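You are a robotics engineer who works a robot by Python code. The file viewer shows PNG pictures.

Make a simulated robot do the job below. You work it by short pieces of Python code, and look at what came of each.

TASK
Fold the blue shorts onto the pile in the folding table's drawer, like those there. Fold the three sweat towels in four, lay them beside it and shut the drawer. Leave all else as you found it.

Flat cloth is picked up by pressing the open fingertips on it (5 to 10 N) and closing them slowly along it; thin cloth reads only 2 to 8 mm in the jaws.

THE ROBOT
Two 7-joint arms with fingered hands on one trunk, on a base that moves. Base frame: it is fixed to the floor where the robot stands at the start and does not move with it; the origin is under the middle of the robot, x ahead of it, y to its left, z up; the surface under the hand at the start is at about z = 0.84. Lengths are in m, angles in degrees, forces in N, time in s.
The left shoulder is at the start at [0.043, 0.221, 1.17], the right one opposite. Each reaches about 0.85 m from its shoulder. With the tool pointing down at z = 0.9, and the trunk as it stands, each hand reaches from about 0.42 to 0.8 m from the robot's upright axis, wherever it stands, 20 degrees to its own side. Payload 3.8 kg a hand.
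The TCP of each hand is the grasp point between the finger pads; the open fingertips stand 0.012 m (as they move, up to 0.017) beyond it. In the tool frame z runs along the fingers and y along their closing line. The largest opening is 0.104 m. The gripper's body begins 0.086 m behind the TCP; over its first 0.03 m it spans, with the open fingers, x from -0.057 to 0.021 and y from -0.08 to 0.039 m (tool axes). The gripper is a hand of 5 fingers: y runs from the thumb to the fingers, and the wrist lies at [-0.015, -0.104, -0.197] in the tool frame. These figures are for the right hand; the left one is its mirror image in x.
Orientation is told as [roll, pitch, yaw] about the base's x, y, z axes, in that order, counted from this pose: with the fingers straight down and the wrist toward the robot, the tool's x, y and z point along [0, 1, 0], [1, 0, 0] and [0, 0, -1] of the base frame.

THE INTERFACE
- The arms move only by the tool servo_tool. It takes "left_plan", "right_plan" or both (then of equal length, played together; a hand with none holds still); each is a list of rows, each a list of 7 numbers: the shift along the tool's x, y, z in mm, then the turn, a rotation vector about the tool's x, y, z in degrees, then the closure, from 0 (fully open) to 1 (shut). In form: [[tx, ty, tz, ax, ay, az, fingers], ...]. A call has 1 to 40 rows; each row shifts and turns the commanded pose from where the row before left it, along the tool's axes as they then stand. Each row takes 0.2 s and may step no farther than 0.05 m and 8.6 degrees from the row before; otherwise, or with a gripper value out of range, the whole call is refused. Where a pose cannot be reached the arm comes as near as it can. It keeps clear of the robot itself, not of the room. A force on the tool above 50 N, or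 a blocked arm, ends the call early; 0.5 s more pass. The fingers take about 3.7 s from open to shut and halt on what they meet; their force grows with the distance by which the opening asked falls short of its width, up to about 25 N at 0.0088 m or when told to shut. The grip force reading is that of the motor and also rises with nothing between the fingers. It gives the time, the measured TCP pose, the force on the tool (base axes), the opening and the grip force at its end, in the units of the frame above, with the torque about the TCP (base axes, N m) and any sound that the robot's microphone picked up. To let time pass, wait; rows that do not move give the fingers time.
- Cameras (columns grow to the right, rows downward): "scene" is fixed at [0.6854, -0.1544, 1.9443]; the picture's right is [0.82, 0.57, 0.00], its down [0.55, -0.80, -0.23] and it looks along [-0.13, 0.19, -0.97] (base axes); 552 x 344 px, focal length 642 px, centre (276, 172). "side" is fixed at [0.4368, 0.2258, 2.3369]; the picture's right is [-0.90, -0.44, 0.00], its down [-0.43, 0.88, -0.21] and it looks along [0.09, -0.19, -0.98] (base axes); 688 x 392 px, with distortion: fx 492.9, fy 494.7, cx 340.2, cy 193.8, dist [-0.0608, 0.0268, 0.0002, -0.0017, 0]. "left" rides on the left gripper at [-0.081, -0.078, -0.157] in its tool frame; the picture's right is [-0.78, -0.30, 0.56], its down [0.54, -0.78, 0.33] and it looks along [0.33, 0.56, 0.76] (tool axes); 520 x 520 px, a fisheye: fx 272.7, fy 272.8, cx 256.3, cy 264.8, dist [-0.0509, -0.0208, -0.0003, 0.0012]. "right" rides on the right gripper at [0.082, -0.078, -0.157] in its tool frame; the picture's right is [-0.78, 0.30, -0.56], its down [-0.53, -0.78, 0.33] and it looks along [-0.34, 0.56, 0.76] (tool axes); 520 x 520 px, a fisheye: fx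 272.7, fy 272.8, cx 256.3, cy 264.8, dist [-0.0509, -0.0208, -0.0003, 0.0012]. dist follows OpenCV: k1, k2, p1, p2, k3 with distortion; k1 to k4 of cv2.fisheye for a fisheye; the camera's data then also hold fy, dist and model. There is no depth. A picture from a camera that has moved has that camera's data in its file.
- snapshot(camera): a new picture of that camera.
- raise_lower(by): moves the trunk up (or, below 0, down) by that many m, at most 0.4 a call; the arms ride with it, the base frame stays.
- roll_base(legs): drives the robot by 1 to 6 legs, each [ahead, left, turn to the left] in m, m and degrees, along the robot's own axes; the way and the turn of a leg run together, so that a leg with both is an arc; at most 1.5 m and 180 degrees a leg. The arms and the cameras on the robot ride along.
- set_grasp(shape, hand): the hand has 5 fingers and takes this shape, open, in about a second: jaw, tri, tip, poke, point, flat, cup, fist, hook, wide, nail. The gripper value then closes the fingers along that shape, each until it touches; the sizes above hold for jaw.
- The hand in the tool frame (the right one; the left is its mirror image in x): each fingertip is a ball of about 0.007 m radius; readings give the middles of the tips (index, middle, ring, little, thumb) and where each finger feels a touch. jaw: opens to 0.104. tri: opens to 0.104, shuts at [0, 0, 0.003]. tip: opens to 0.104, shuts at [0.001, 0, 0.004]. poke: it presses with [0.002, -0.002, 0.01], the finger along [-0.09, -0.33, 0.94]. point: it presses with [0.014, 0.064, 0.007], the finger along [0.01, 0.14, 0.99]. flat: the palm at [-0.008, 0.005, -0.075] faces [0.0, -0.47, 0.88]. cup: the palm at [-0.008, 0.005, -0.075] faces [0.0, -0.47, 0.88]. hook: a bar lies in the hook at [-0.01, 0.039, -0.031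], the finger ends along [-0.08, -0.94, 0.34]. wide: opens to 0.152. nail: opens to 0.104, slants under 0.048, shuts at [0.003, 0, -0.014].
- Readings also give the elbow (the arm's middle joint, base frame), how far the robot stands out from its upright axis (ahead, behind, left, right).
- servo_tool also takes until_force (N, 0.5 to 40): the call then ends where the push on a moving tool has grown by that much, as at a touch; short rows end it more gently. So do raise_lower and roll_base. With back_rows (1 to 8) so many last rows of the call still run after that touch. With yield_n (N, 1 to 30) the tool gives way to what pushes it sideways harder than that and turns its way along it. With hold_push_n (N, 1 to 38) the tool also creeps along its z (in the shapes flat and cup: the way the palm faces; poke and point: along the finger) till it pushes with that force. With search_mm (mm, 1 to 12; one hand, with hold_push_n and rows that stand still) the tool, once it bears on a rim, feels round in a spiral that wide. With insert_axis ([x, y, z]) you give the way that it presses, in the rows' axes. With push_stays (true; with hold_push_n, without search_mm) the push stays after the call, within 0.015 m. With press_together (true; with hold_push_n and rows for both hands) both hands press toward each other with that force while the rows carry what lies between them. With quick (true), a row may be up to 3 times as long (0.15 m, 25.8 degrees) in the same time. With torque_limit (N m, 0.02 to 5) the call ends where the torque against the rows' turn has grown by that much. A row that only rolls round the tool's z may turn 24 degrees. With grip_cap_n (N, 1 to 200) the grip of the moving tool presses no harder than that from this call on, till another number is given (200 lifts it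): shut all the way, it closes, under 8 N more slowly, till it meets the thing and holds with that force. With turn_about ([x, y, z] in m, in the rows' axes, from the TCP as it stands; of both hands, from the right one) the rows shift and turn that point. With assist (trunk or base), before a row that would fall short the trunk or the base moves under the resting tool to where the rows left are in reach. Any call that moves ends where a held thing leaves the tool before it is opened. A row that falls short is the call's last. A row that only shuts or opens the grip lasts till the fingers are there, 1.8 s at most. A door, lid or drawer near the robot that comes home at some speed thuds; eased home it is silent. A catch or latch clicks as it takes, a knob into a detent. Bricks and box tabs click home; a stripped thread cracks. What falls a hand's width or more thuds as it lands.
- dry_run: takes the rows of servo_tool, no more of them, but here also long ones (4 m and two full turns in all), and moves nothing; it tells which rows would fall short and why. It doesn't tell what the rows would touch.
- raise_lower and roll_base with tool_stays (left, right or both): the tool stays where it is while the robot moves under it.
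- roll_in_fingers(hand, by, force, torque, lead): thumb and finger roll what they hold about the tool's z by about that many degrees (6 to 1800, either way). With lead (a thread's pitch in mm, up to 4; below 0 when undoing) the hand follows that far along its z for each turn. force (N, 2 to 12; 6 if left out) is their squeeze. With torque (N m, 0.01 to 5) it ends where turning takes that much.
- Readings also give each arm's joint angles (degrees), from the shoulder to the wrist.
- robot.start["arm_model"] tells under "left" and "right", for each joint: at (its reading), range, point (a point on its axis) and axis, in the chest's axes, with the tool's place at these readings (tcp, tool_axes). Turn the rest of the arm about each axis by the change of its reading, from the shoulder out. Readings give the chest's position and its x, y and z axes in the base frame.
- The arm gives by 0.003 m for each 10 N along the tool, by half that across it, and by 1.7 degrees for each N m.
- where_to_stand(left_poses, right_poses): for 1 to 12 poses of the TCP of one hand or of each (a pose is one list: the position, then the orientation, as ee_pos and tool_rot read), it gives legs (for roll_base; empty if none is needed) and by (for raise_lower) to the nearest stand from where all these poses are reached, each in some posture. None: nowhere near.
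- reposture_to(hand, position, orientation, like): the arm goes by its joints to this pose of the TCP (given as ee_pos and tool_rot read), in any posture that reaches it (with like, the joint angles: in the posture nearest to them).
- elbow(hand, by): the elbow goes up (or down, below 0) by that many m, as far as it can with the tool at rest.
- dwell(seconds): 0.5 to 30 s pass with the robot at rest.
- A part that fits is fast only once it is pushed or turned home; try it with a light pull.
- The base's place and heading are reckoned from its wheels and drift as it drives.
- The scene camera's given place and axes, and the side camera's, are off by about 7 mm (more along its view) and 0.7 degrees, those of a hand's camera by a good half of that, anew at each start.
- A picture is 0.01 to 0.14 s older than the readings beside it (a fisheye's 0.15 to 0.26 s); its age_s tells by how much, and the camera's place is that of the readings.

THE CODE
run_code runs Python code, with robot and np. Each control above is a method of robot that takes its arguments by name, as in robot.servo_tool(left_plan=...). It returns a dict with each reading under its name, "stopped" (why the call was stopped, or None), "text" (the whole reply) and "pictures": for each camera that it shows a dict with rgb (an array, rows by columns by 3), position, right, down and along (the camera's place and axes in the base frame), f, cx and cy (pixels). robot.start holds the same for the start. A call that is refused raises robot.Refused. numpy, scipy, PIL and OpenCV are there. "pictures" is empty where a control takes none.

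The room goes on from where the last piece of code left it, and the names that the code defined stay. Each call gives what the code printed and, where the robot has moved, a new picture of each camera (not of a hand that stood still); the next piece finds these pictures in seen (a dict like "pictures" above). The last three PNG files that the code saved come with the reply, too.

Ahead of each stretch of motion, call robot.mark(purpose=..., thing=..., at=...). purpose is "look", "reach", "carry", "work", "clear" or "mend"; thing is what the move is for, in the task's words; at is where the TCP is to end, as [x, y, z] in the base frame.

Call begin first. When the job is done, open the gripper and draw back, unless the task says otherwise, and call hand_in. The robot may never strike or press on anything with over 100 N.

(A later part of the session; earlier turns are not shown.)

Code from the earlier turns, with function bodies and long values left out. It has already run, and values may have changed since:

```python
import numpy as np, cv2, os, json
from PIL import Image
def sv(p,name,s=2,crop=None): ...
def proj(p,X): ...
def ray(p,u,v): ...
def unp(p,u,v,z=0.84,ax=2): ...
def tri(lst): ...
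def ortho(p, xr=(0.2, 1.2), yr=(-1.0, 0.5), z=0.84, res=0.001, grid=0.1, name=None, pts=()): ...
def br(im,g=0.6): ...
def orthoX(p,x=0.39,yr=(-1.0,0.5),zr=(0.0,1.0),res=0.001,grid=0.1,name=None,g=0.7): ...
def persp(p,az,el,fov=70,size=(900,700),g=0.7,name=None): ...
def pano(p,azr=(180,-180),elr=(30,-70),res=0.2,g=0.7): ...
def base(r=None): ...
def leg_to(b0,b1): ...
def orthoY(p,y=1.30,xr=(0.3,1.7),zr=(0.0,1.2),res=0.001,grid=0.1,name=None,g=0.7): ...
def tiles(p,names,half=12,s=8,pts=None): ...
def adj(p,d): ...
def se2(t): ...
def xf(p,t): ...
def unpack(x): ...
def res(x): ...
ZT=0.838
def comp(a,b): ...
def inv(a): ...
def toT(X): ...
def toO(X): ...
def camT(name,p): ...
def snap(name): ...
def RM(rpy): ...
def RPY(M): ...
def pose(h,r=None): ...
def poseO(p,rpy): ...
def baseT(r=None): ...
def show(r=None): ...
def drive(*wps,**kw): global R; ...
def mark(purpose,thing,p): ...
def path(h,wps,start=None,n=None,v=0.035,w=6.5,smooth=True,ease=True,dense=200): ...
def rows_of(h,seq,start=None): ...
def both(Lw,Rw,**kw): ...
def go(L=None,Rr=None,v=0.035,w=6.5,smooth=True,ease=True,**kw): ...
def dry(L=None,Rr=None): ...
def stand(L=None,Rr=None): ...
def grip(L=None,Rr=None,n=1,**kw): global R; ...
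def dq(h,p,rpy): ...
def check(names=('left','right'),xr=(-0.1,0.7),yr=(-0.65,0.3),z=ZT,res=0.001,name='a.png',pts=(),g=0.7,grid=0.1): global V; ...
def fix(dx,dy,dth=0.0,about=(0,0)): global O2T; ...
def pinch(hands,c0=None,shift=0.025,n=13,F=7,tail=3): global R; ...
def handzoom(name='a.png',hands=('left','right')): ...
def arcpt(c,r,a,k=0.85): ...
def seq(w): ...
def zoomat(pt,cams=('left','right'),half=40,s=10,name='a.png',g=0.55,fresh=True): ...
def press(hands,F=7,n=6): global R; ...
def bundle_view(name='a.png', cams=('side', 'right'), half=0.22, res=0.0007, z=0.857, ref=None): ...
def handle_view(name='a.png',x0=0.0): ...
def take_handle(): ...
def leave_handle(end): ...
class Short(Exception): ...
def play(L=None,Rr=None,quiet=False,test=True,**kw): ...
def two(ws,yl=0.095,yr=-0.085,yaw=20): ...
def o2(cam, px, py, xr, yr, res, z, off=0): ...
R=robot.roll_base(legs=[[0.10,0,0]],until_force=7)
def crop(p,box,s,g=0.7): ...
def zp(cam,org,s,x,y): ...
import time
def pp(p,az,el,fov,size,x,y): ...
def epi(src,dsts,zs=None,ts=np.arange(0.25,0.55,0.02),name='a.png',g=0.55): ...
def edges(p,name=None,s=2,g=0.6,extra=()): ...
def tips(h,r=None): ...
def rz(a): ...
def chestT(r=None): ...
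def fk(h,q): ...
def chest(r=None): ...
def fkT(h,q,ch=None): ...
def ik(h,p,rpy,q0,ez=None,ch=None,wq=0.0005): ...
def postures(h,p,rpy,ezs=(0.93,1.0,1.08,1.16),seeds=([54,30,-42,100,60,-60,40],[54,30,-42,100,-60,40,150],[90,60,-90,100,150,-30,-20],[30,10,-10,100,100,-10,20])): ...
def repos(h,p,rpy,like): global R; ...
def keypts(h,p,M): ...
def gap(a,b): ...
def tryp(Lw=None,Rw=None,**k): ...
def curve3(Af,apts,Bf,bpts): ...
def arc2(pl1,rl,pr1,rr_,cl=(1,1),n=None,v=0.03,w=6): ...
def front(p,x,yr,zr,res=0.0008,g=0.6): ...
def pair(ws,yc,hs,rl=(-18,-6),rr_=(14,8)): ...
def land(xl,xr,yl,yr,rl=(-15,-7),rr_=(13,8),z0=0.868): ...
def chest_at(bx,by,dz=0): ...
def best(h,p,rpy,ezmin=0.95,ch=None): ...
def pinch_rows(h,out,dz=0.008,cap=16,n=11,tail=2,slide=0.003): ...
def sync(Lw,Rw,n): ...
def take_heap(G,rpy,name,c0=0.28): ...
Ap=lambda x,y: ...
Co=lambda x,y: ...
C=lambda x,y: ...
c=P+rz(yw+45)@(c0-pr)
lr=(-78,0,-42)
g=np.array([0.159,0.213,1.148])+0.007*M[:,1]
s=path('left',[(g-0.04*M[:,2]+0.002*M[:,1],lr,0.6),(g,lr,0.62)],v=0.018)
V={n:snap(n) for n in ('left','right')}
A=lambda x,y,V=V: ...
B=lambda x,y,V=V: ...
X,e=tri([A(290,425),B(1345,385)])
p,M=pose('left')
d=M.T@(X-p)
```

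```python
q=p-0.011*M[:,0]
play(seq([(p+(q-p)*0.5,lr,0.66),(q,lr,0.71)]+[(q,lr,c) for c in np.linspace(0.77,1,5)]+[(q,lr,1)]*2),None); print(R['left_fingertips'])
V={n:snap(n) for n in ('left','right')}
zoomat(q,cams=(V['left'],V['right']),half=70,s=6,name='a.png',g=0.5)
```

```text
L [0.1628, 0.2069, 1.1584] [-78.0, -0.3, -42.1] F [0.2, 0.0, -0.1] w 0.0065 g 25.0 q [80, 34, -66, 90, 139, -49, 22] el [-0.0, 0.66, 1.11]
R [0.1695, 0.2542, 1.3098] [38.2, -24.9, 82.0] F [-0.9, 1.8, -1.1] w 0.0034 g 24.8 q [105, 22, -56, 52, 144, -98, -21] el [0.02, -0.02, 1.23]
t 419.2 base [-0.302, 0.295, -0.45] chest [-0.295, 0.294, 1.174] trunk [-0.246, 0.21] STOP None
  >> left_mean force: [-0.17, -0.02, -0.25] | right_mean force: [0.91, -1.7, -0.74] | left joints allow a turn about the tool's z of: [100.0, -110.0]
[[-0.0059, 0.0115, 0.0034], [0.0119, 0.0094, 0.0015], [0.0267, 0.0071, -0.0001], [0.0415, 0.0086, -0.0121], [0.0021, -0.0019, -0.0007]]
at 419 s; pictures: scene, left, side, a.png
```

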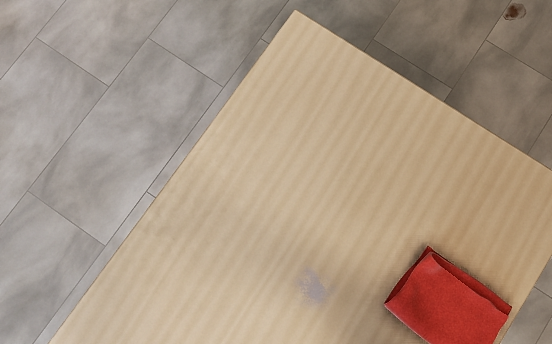

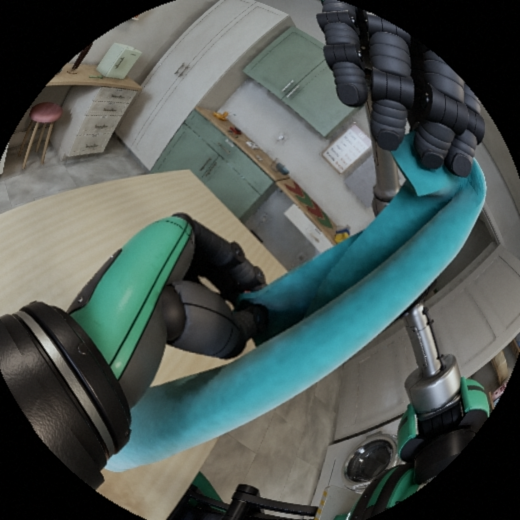

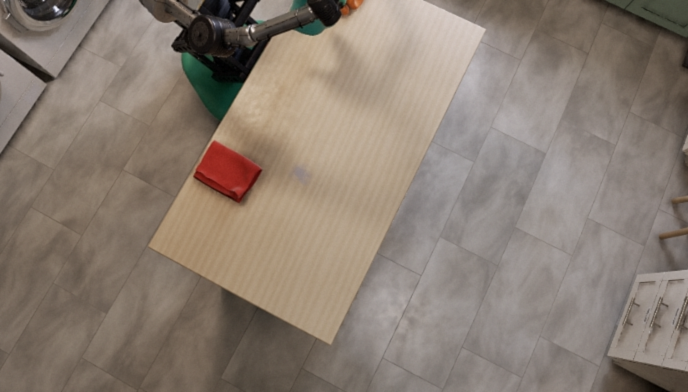

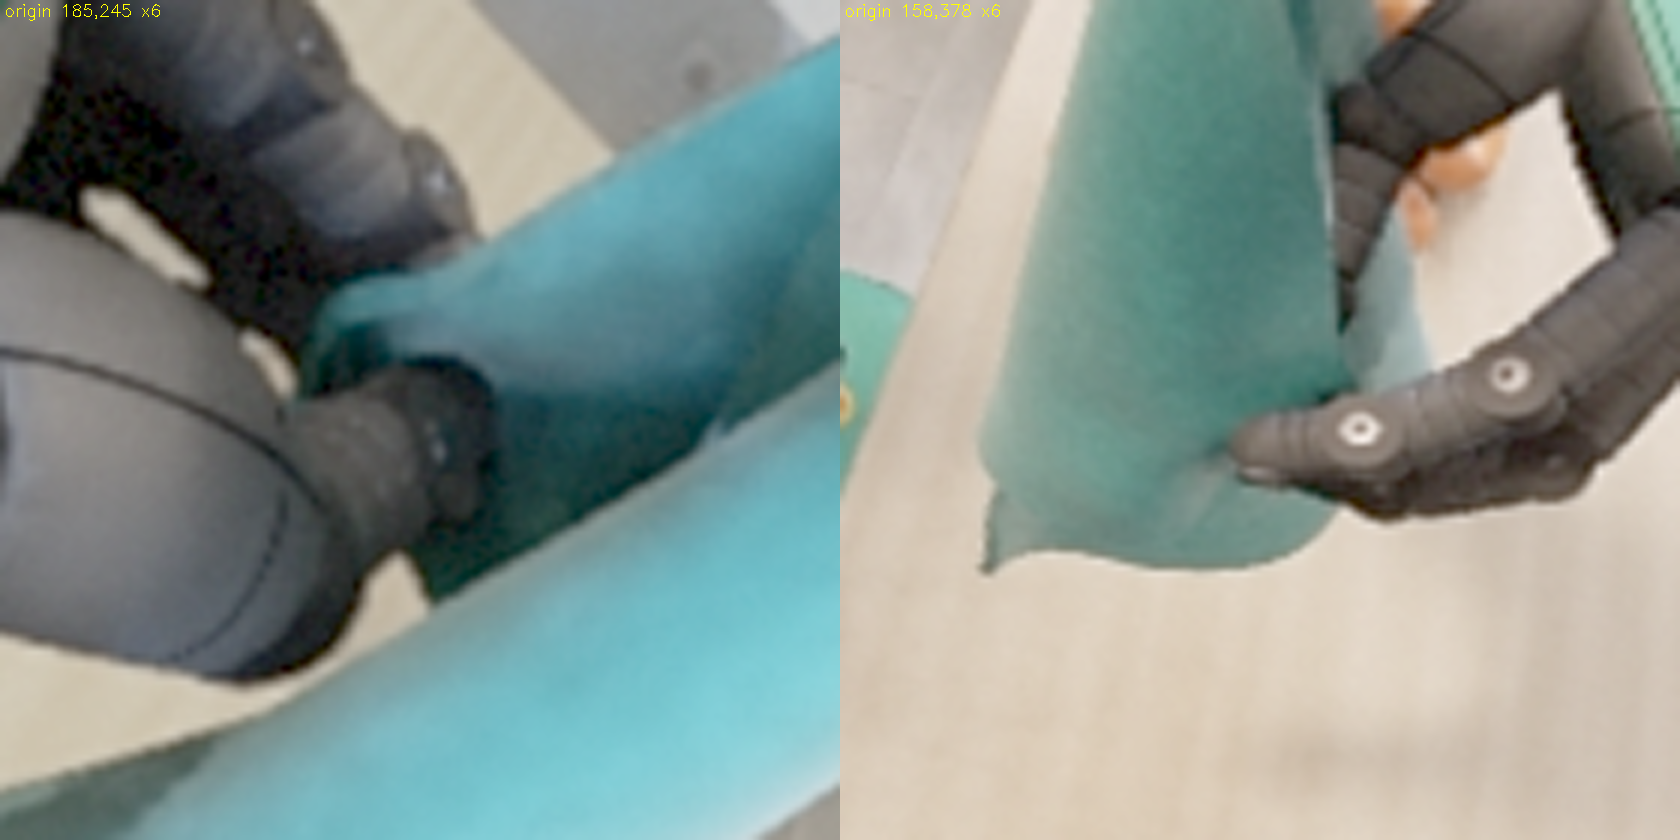

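```python
Lw=[((0.185,0.265,1.16),(-68,-3,-35),1),((0.215,0.338,1.177),(-45,-11,-20),1),((0.24,0.385,1.23),(-22,-20,-5),1)]
Rw=[((0.18,0.225,1.307),(35,-24,50),1),((0.205,0.203,1.272),(25,-22,25),1),((0.24,0.203,1.23),(12,-20,8),1)]
a,b=sync(Lw,Rw,20); print(gap(a,b))
mark('work','teal sweat towel',a[-1][0])
play(a,b)
time.sleep(1.5)
V={n:snap(n) for n in ('left','right','side')}
Image.fromarray(np.hstack([cv2.resize(br(V[h]['rgb'][140:470,a:a+300],0.6),None,fx=3,fy=3,interpolation=cv2.INTER_CUBIC) for h,a in (('left',200),('right',20))])).save('a.png')
```

```text
([0.12, 0.13, 0.14, 0.15, 0.15, 0.15, 0.15, 0.15, 0.16, 0.16, 0.16, 0.16, 0.17, 0.17, 0.17, 0.17, 0.17, 0.18, 0.16, 0.15], [0.16, 0.15, 0.15, 0.15, 0.15, 0.15, 0.15, 0.15, 0.16, 0.16, 0.16, 0.16, 0.17, 0.17, 0.17, 0.17, 0.17, 0.18, 0.18, 0.18])
L [0.2407, 0.3835, 1.2294] [-22.0, -19.9, -5.3] F [0.4, -3.9, -0.9] w 0.0049 g 25.3 q [117, 56, -80, 112, 76, -60, 63] el [-0.08, 0.74, 1.24]
R [0.2393, 0.2049, 1.2311] [12.0, -20.4, 7.9] F [-0.6, 4.2, 0.1] w 0.0034 g 25.1 q [119, 51, -80, 111, 73, -67, 60] el [-0.07, -0.14, 1.25]
t 424.1 base [-0.302, 0.295, -0.45] chest [-0.295, 0.294, 1.174] trunk [-0.246, 0.21] STOP None
  >> left joints allow a turn about the tool's z of: [190.0, -150.0] | right joints allow a turn about the tool's z of: [160.0, -150.0]
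at 426 s; pictures: scene, right, left, side, a.png
```

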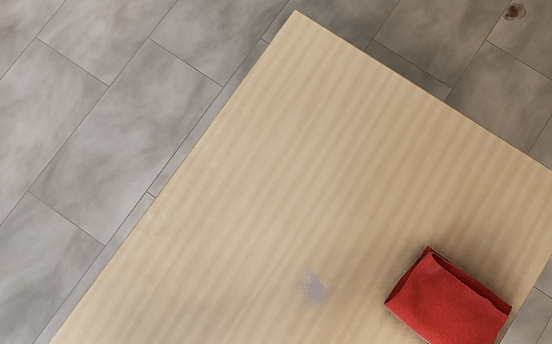

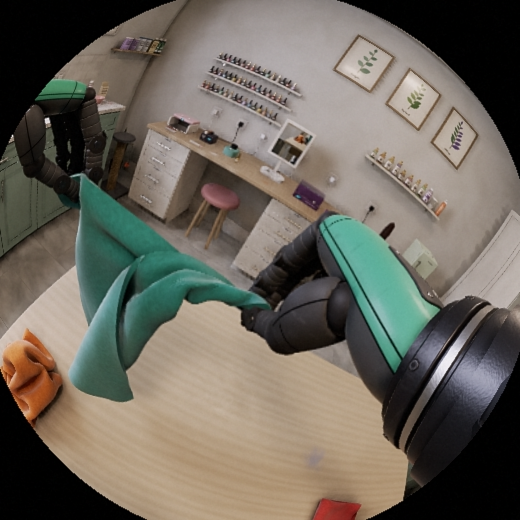

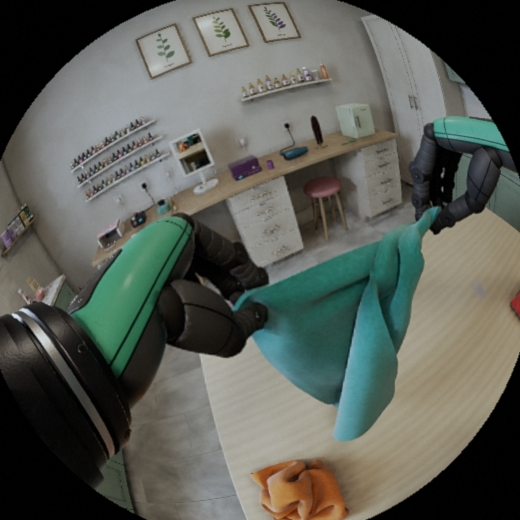

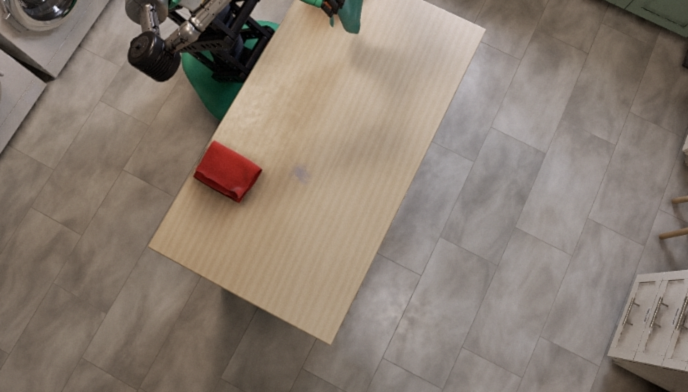

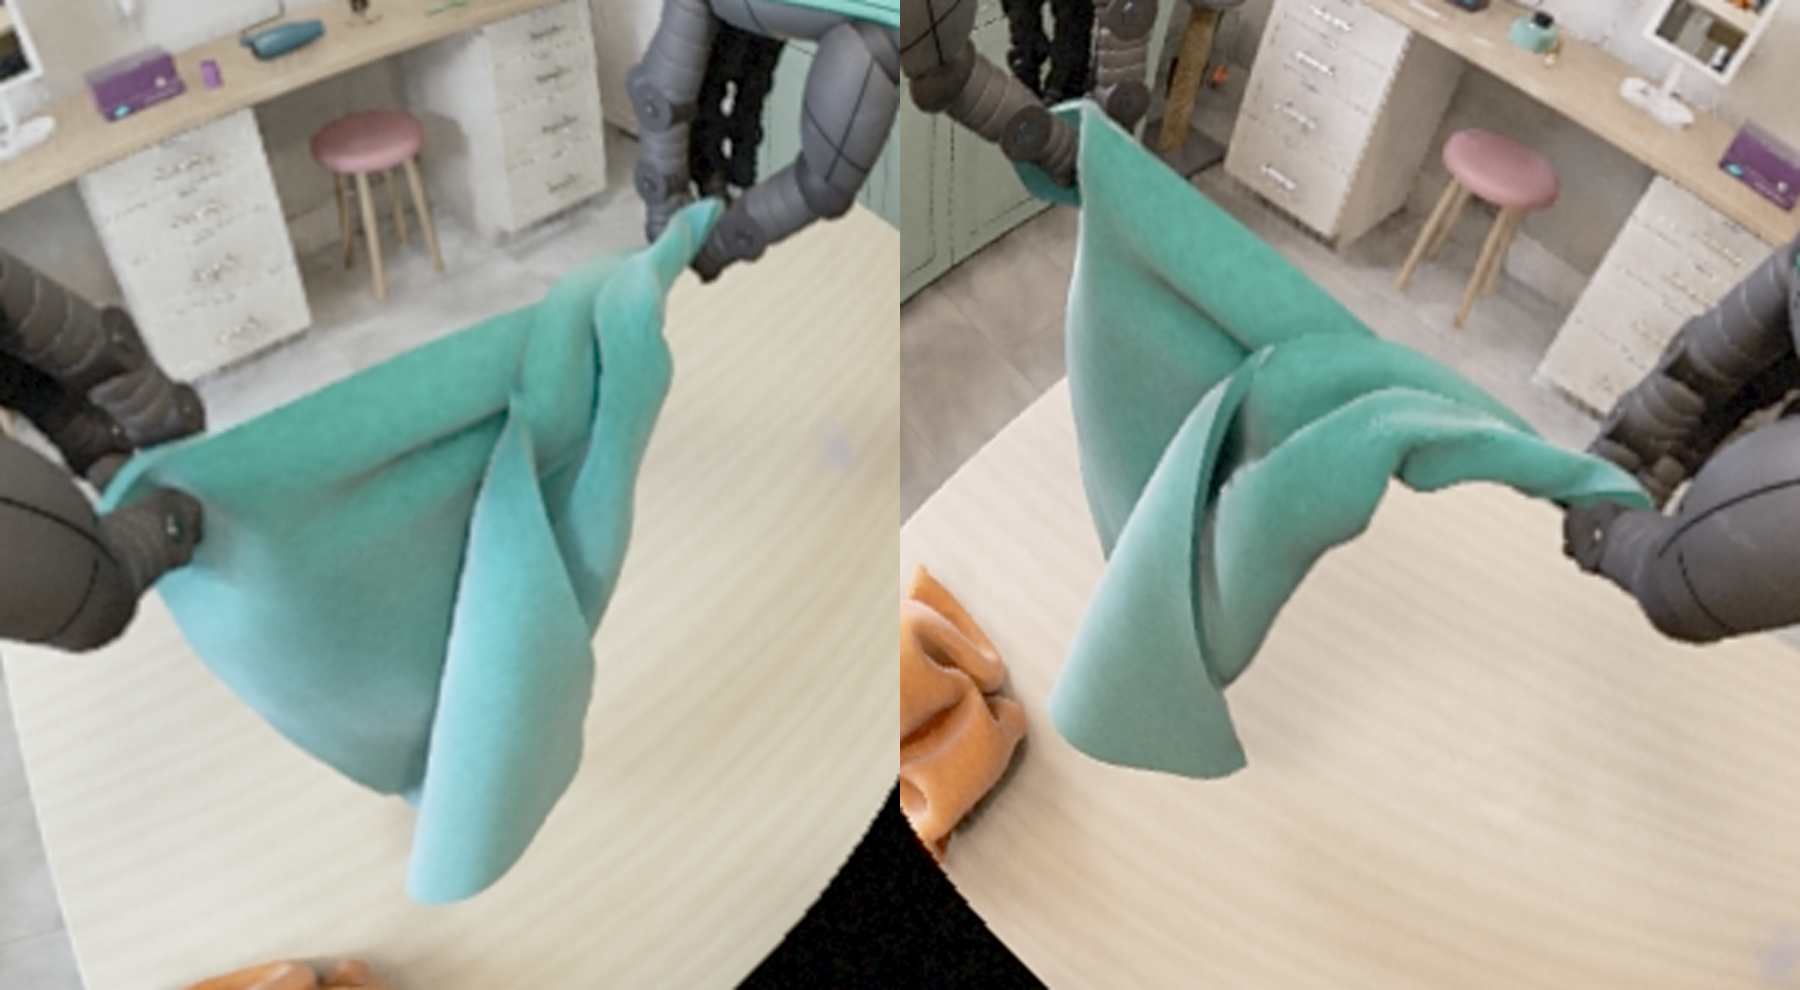

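```python
Lw=[((0.25,0.355,1.275),(-17,-22,-5),1),((0.265,0.325,1.315),(-12,-25,-5),1),((0.27,0.32,1.33),(-10,-25,-5),1),((0.27,0.32,1.33),(-10,-25,-5),1)]
Rw=[((0.24,0.215,1.215),(30,-15,4),1),((0.24,0.22,1.20),(48,-8,0),0.75),((0.235,0.19,1.165),(65,-3,-3),0.5),((0.23,0.165,1.13),(78,0,-5),0.5)]
a,b=sync(Lw,Rw,16)
cl=np.r_[np.ones(4),np.linspace(0.94,0.5,9),0.5*np.ones(3)]
b=[(p,M,float(c)) for (p,M,_),c in zip(b,cl)]
print(gap(a,b))
mark('mend','teal sweat towel',b[-1][0])
play(a,b)
time.sleep(2.7)
V={n:snap(n) for n in ('left','right','side')}
persp(V['right'],62,-10,fov=85,size=(900,1100),name='a.png',g=0.6)
zoomat((0.27,0.3,1.2),cams=(V['left'],),half=130,s=4,name='b.png',g=0.55)
```

```text
([0.14, 0.14, 0.14, 0.14, 0.14, 0.14, 0.15, 0.16, 0.17, 0.19, 0.21, 0.22, 0.23, 0.24, 0.25, 0.26], [0.17, 0.17, 0.16, 0.15, 0.15, 0.15, 0.15, 0.16, 0.17, 0.19, 0.21, 0.22, 0.23, 0.24, 0.25, 0.26])
L [0.2697, 0.3206, 1.3309] [-10.3, -25.3, -4.9] F [0.2, 0.0, -0.8] w 0.0049 g 24.7 q [129, 33, -81, 92, 71, -73, 61] el [-0.04, 0.65, 1.31]
R [0.2298, 0.1629, 1.1299] [77.9, 0.4, -5.0] F [-3.8, 2.4, 0.5] w 0.0498 g 0.0 q [78, 77, -71, 117, 122, -15, 47] el [-0.16, -0.21, 1.15]
t 429.6 base [-0.302, 0.295, -0.45] chest [-0.295, 0.294, 1.174] trunk [-0.246, 0.21] STOP None
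  >> left joints allow a turn about the tool's z of: [110.0, -100.0] | right joints allow a turn about the tool's z of: [160.0, 0.0]
at 433 s; pictures: scene, right, left, side, a.png, b.png
```

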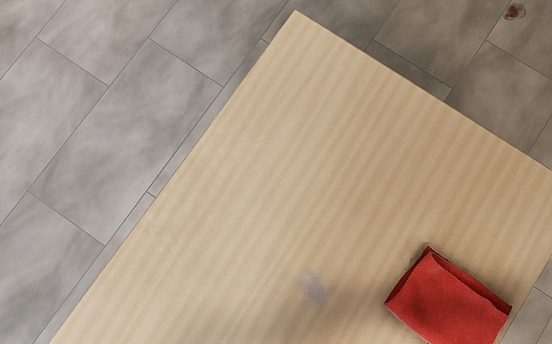

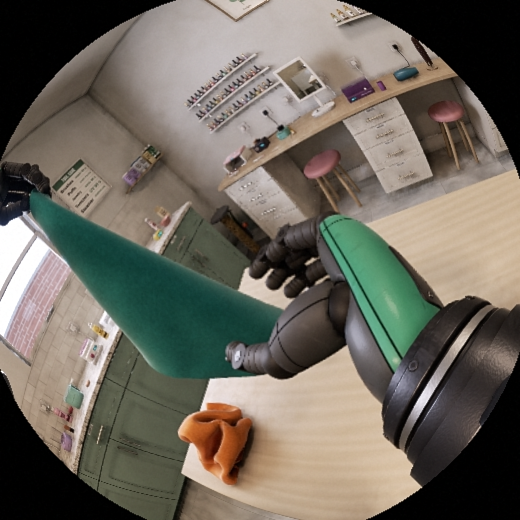

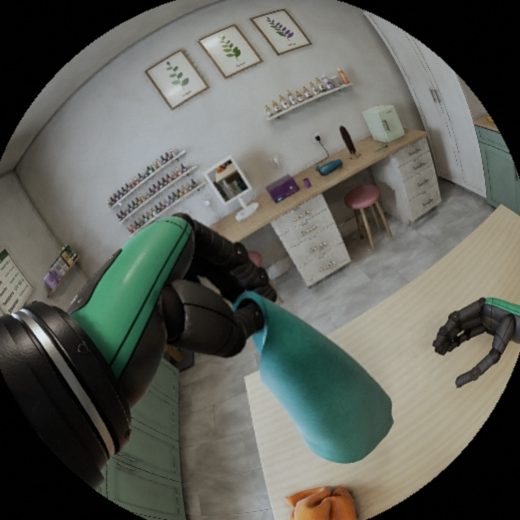

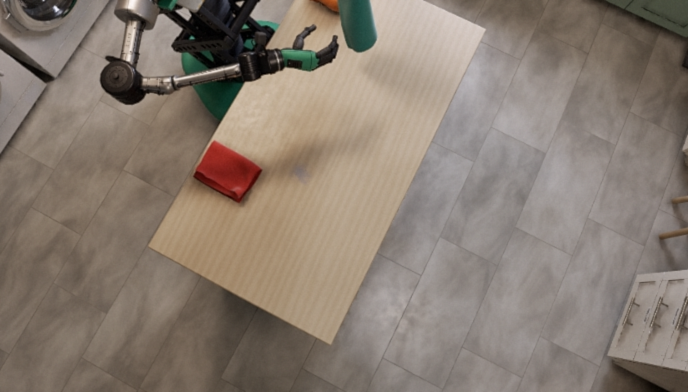

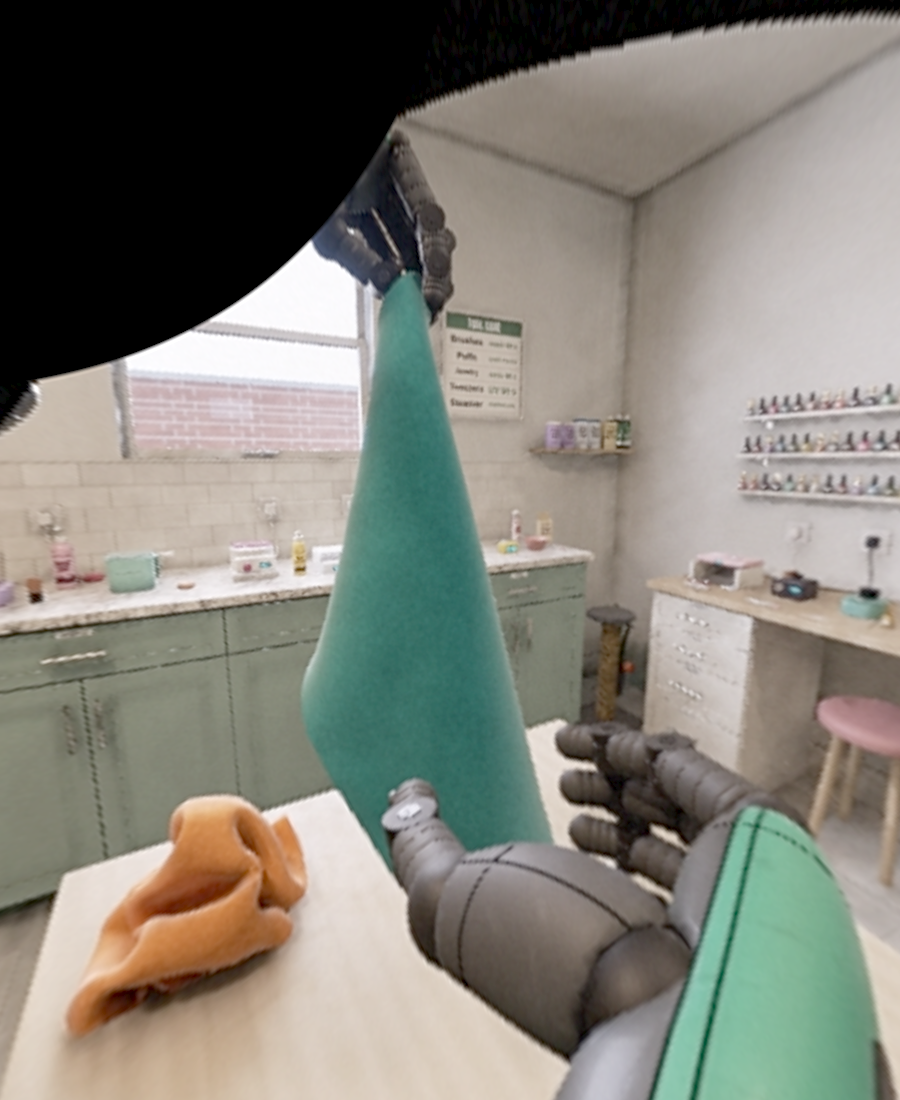

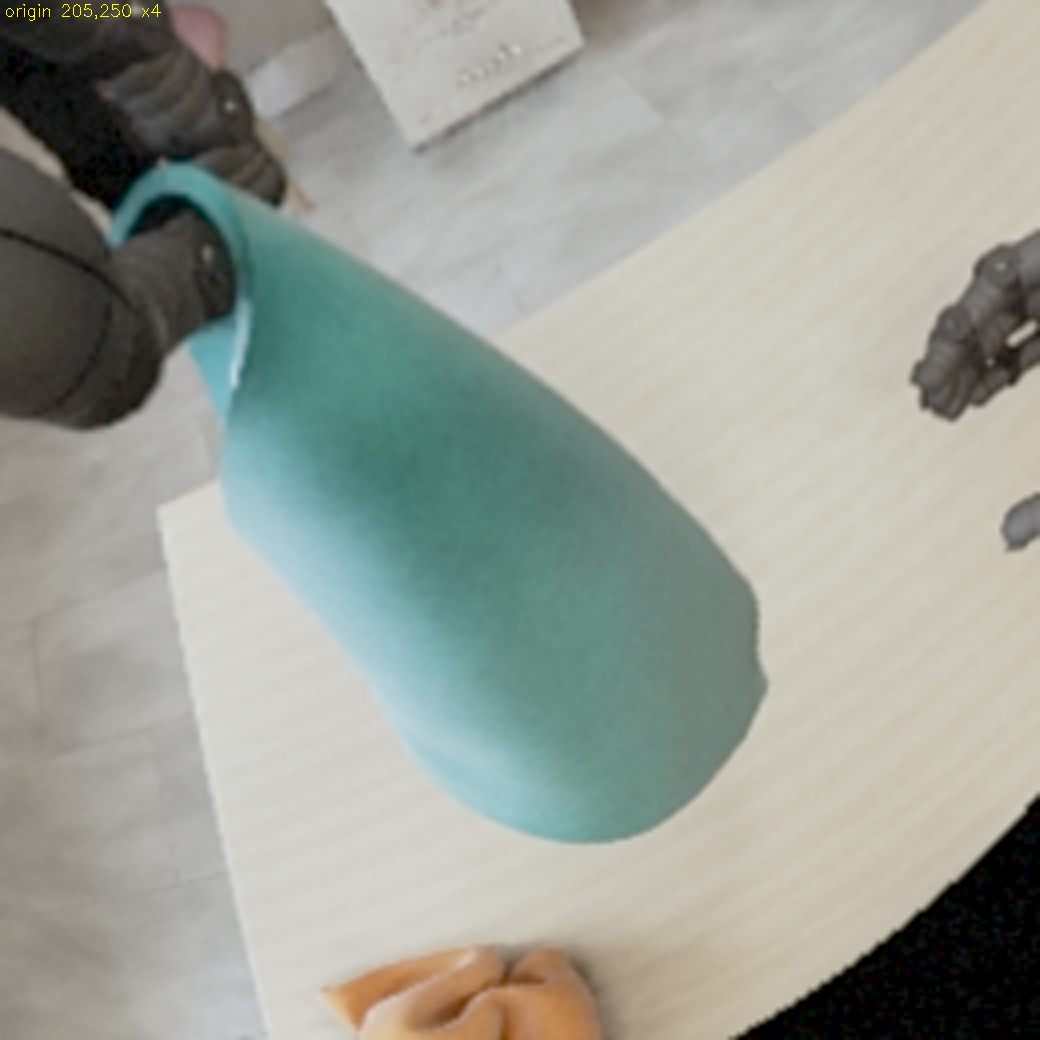

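```python
Lw=[((0.17,0.24,1.30),(-10,-25,-5),1),((0.12,0.19,1.235),(-10,-25,-5),1),((0.22,0.185,1.16),(-10,-24,-5),1),((0.35,0.19,1.05),(-10,-22,-5),1),((0.445,0.20,0.935),(-10,-22,-5),1)]
Rw=[((0.22,0.04,1.11),(55,0,-5),0.5),((0.20,-0.03,1.08),(35,0,-5),0.5),((0.19,-0.04,1.06),(20,0,-5),0.5),((0.19,-0.03,1.04),(12,0,-5),0.5),((0.19,-0.01,1.02),(10,0,-5),0.5)]
a,b=sync(Lw,Rw,26); print(gap(a,b))
mark('mend','teal sweat towel',a[-1][0])
play(a,b)
check(('side','left','right'),xr=(-0.02,0.55),yr=(-0.02,0.42),z=ZT+0.015,res=0.00075,name='a.png',grid=0.05)
```

```text
([0.26, 0.26, 0.27, 0.27, 0.28, 0.28, 0.27, 0.26, 0.26, 0.25, 0.24, 0.23, 0.22, 0.19, 0.17, 0.15, 0.14, 0.14, 0.15, 0.16, 0.18, 0.2, 0.2, 0.2, 0.2, 0.2], [0.26, 0.26, 0.27, 0.27, 0.28, 0.28, 0.28, 0.28, 0.29, 0.28, 0.28, 0.27, 0.26, 0.25, 0.25, 0.25, 0.25, 0.25, 0.26, 0.28, 0.29, 0.3, 0.31, 0.32, 0.33, 0.34])
L [0.4439, 0.2022, 0.9342] [-9.9, -21.7, -5.1] F [0.0, -0.4, -0.6] w 0.0049 g 25.1 q [93, -2, -105, 44, 45, -34, 76] el [0.04, 0.47, 1.14]
R [0.1893, -0.0089, 1.02] [10.3, 0.0, -4.9] F [0.0, 0.0, -0.5] w 0.0498 g 0.1 q [78, 84, -63, 120, 74, -64, 47] el [-0.2, -0.22, 1.16]
t 438.5 base [-0.302, 0.295, -0.45] chest [-0.295, 0.294, 1.173] trunk [-0.246, 0.21] STOP None
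  >> left joints allow a turn about the tool's z of: [20.0, -30.0] | right joints allow a turn about the tool's z of: [140.0, -190.0]
at 439 s; pictures: scene, right, left, side, a.png
```

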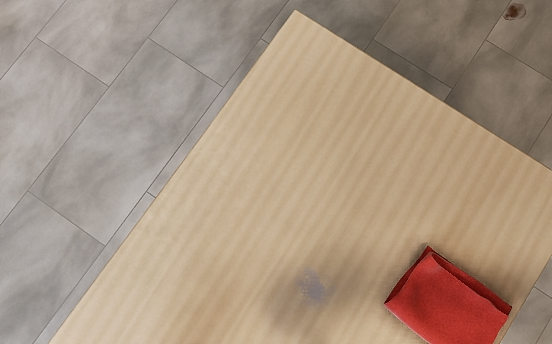

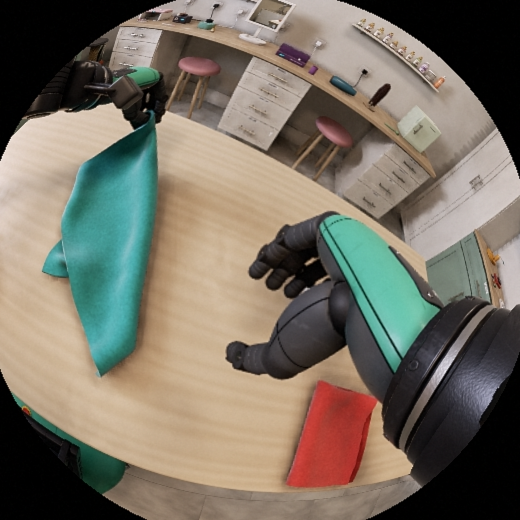

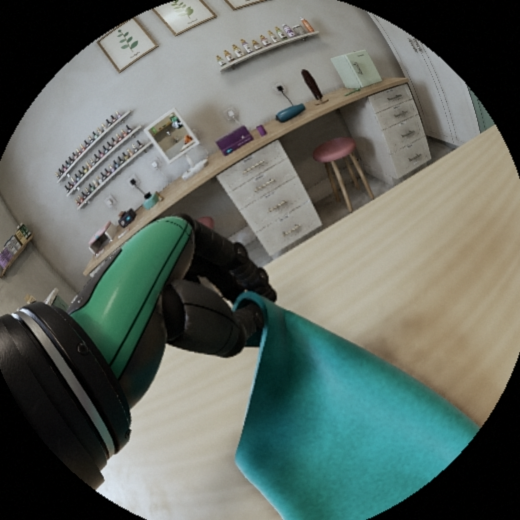

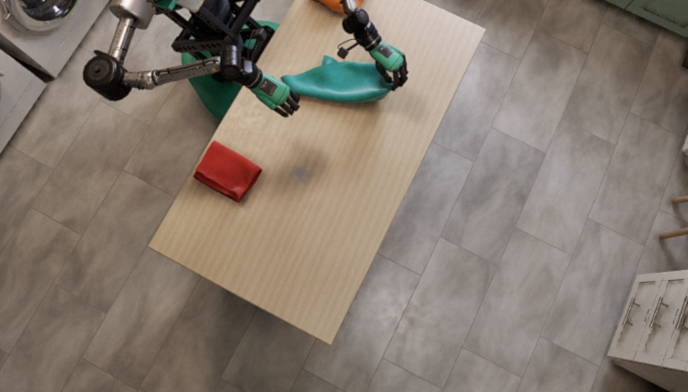

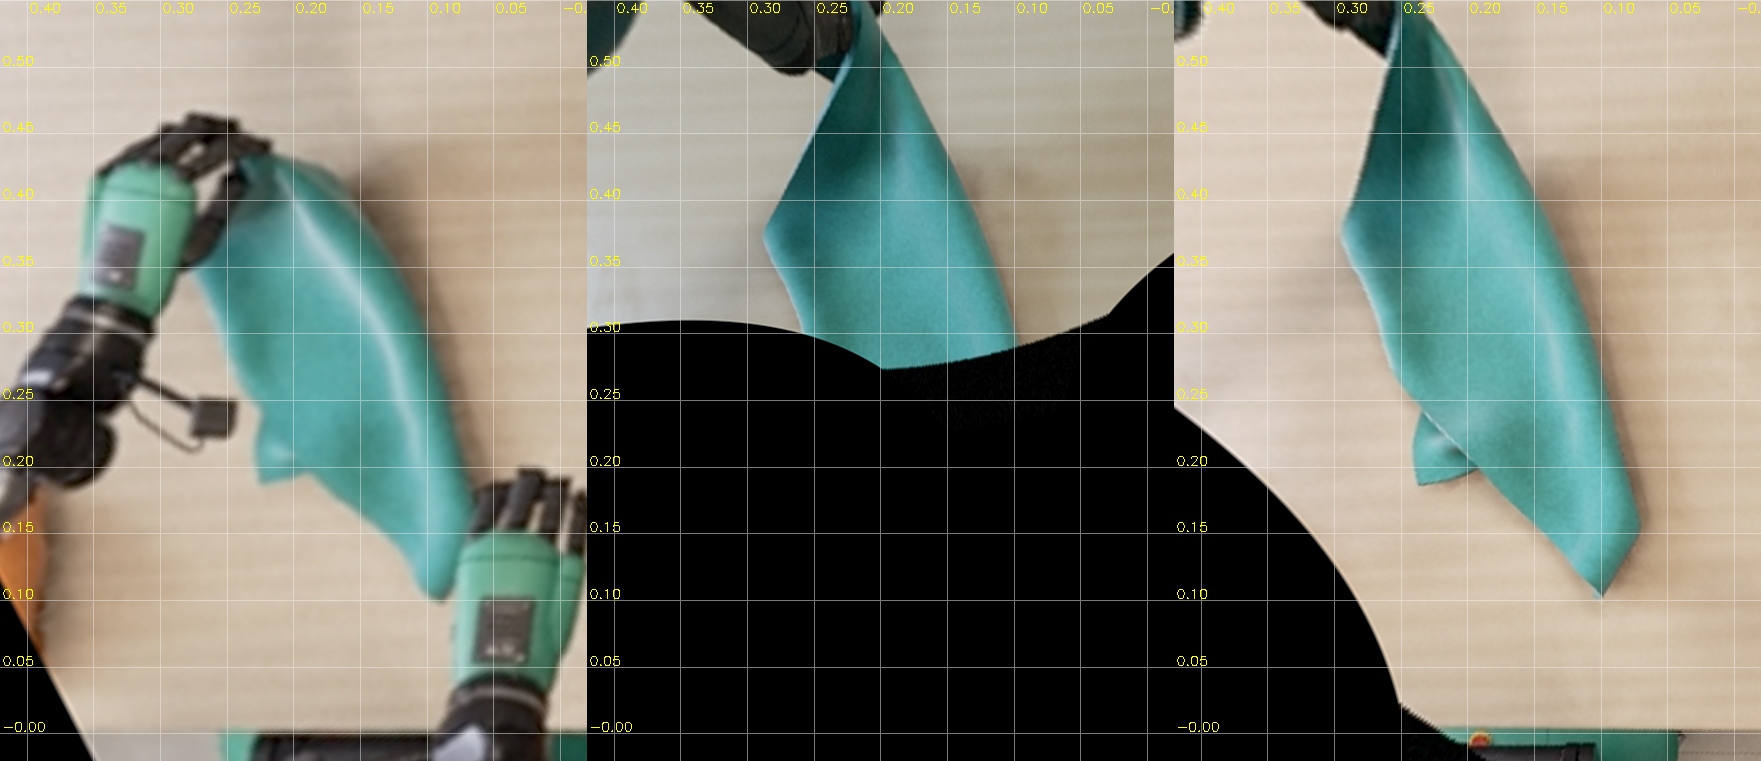

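```python
V={n:snap(n) for n in ('left','right','side')}
Image.fromarray(crop(V['right'],(20,140,180,390),5,0.6)).save('a.png')
Image.fromarray(crop(V['side'],(270,45,400,115),12,0.6)).save('b.png')
print(V['right']['position'])
```

```text
[0.11565484 0.0502908  1.18969804]
at 439 s; pictures: a.png, b.png
```

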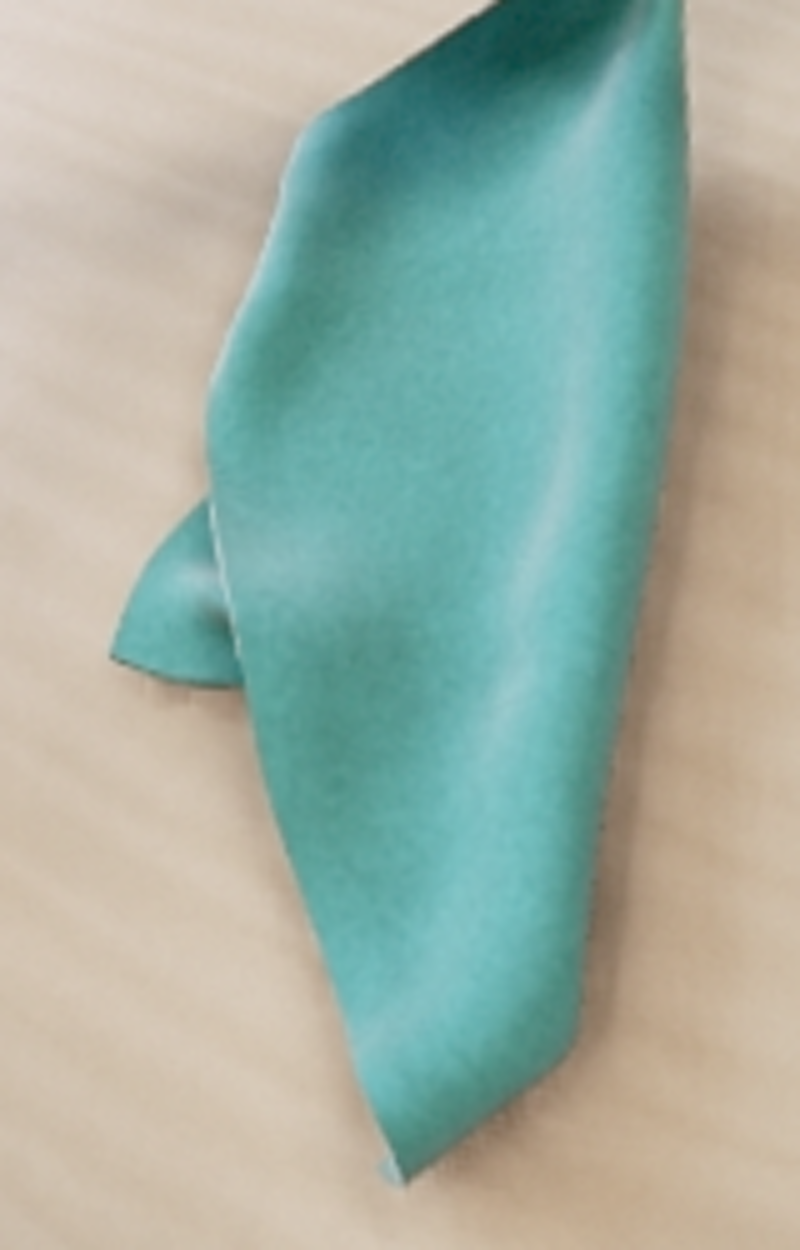

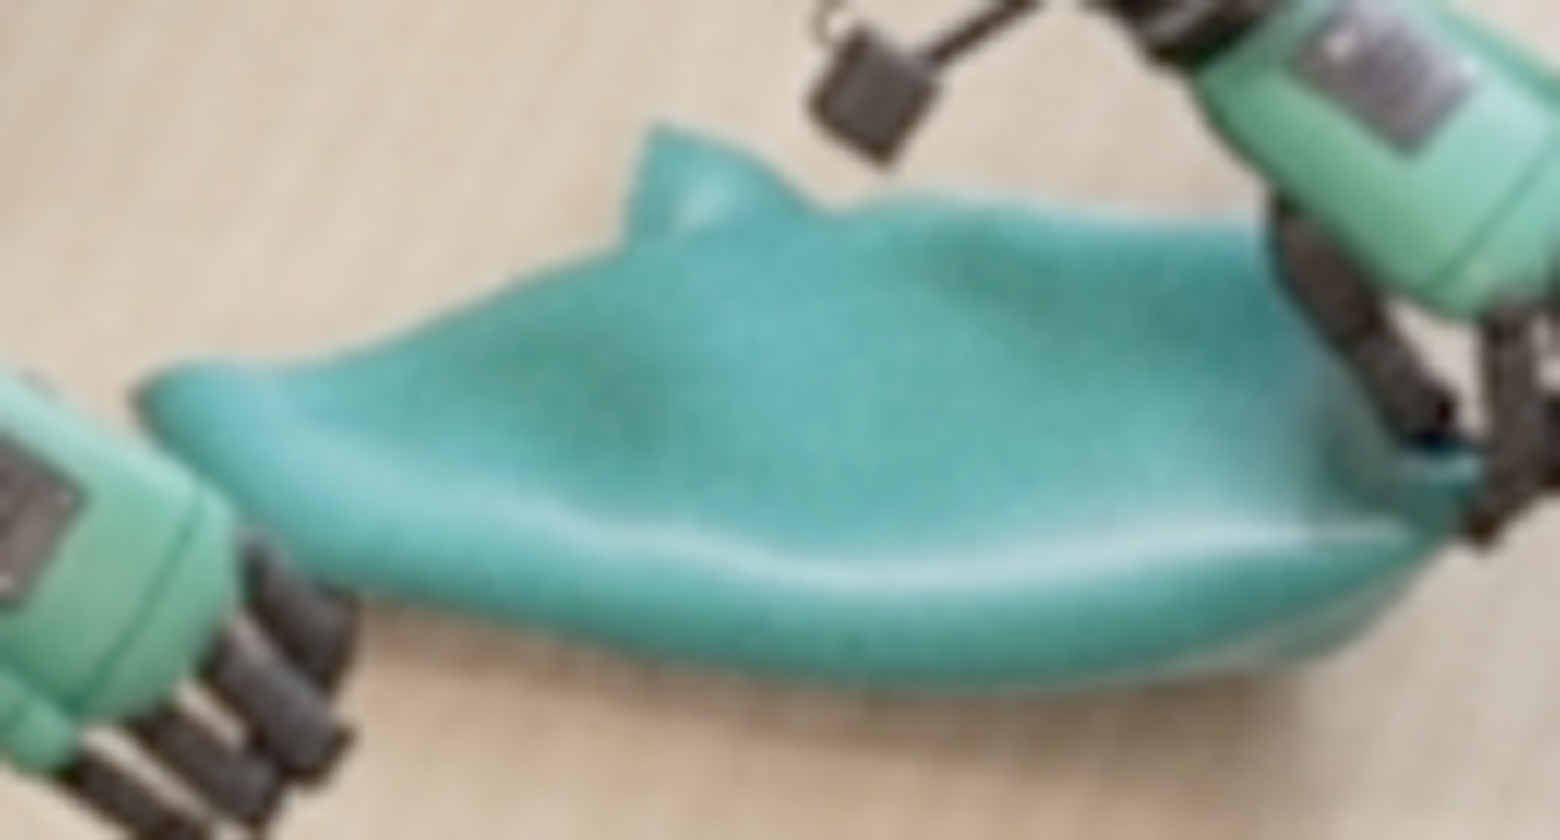

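```python
A=lambda x,y:zp(V['right'],(20,140),5,x,y)
C=lambda x,y:zp(V['side'],(270,45),12,x+10,y-15)
print('c3',tri([A(110,657),C(657,125)]),'c4',tri([A(405,1185),C(135,398)]))
curve3(A,[(355,1055),(310,920),(265,780),(243,680),(222,570),(208,430),(250,280),(290,165)],C,[(135,398),(190,365),(330,357),(480,295),(625,248),(730,222),(830,212),(920,195),(1060,207),(1260,232)])
print('ridge'); curve3(A,[(480,790),(530,570),(570,400)],C,[(300,470),(500,520),(800,570),(1000,570),(1200,540)])
```

```text
c3 (array([0.18717426, 0.23502503, 0.85015061]), [1.8100154442323784, 0.9106710905250294]) c4 (array([0.10088478, 0.09742214, 0.848716  ]), [2.017184360649625, 0.7408091597701753])
(355, 1055) [272. 360.] [0.127 0.122 0.849] [0.1 0. ]
(310, 920) [400. 328.] [0.153 0.147 0.848] [0.1 0. ]
(265, 780) [531. 278.] [0.18  0.174 0.853] [0.2 0.1]
(243, 680) [620. 250.] [0.199 0.19  0.86 ] [0.1 0. ]
(222, 570) [745. 221.] [0.224 0.215 0.856] [0. 0.]
(208, 430) [970. 199.] [0.27  0.261 0.83 ] [0. 0.]
(250, 280) [1231.  228.] [0.335 0.296 0.812] [0. 0.]
(290, 165) [1260.  232.] [0.35  0.277 0.862] [1.8 1.1]
ridge
(480, 790) [550. 528.] [0.212 0.122 0.826] [0.1 0. ]
(530, 570) [767. 565.] [0.272 0.135 0.84 ] [0.1 0. ]
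(570, 400) [927. 570.] [0.315 0.145 0.861] [0.1 0. ]
at 439 s; pictures: none, as the robot has not moved
```

```python
def table_pinch(h,xy,yaw,out,c0=0.5,layers=1,via=(),name='',purpose='reach',F=7,go_kw={}):
    """approach, press and pinch; out=+1 fingers outside the edge, -1 thumb outside"""
    dz=0.004*layers; hs=0.0075+(1-c0)*0.052; th=np.degrees(np.arcsin(dz/(2*hs)))*out
    z=0.8545+dz/2+(0.004 if h=='right' else 0.0)
    mark(purpose,name,(xy[0],xy[1],z))
    W=list(via)+[((xy[0],xy[1],z+0.04),(0,th,yaw),c0),((xy[0],xy[1],z+0.002),(0,th,yaw),c0)]
    go(**{'L' if h=='left' else 'Rr':W},quiet=True,**go_kw)
    press([h],F=F,n=4); print(R.get(h+'_touch'))
    s=pinch_rows(h,out,dz=dz,cap=8*layers)
    play(*((s,None) if h=='left' else (None,s)),hold_push_n=F,test=False)
print(best('right',(0.108,0.088,0.856),(0,-4,35)))
table_pinch('right',(0.108,0.088),35,-1,name='teal sweat towel',purpose='mend',via=[((0.12,0.07,0.95),(2,-3,28),0.5)])
handzoom('a.png')
```

```text
(12, [16, 78, -31, 132, 55, -43, 18], [-0.22, -0.21, 1.1])
L [0.4437, 0.2023, 0.9342] [-9.9, -21.7, -5.1] F [0.1, -0.7, -0.2] w 0.0049 g 25.2 q [93, -2, -105, 44, 45, -34, 76] el [0.04, 0.47, 1.14]
R [0.1093, 0.0873, 0.8577] [-0.3, -3.5, 34.7] F [-0.5, -1.3, 6.8] w 0.0513 g 0.1 q [67, 83, -83, 132, 55, -37, 25] el [-0.2, -0.21, 1.14]
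t 442.2 base [-0.302, 0.295, -0.45] chest [-0.295, 0.294, 1.173] trunk [-0.246, 0.21] STOP None
  >> left_mean force: [-0.11, 0.64, -0.16] | right_mean force: [0.46, 0.6, 3.68] | right_touch: [-, -, -, -, [0.0026, -0.0381, 0.0113]] | right joints allow a turn about the tool's z of: [130.0, -200.0]
[None, None, None, None, [0.0026, -0.0381, 0.0113]]
L [0.4435, 0.2025, 0.9346] [-9.9, -21.8, -5.1] F [0.3, -0.4, -0.2] w 0.0049 g 25.5 q [93, -2, -105, 44, 45, -34, 76] el [0.04, 0.47, 1.14]
R [0.1246, 0.0995, 0.8569] [-0.3, -8.1, 35.0] F [-0.4, 1.2, 7.2] w 0.0103 g 24.8 q [65, 82, -83, 130, 49, -32, 29] el [-0.19, -0.21, 1.13]
t 445.3 base [-0.302, 0.295, -0.45] chest [-0.295, 0.294, 1.174] trunk [-0.246, 0.21] STOP None
  >> left_mean force: [-0.27, 0.38, -0.22] | right_mean force: [0.85, -0.75, 7.73] | right joints allow a turn about the tool's z of: [130.0, 0.0]
at 446 s; pictures: scene, right, side, a.png
```

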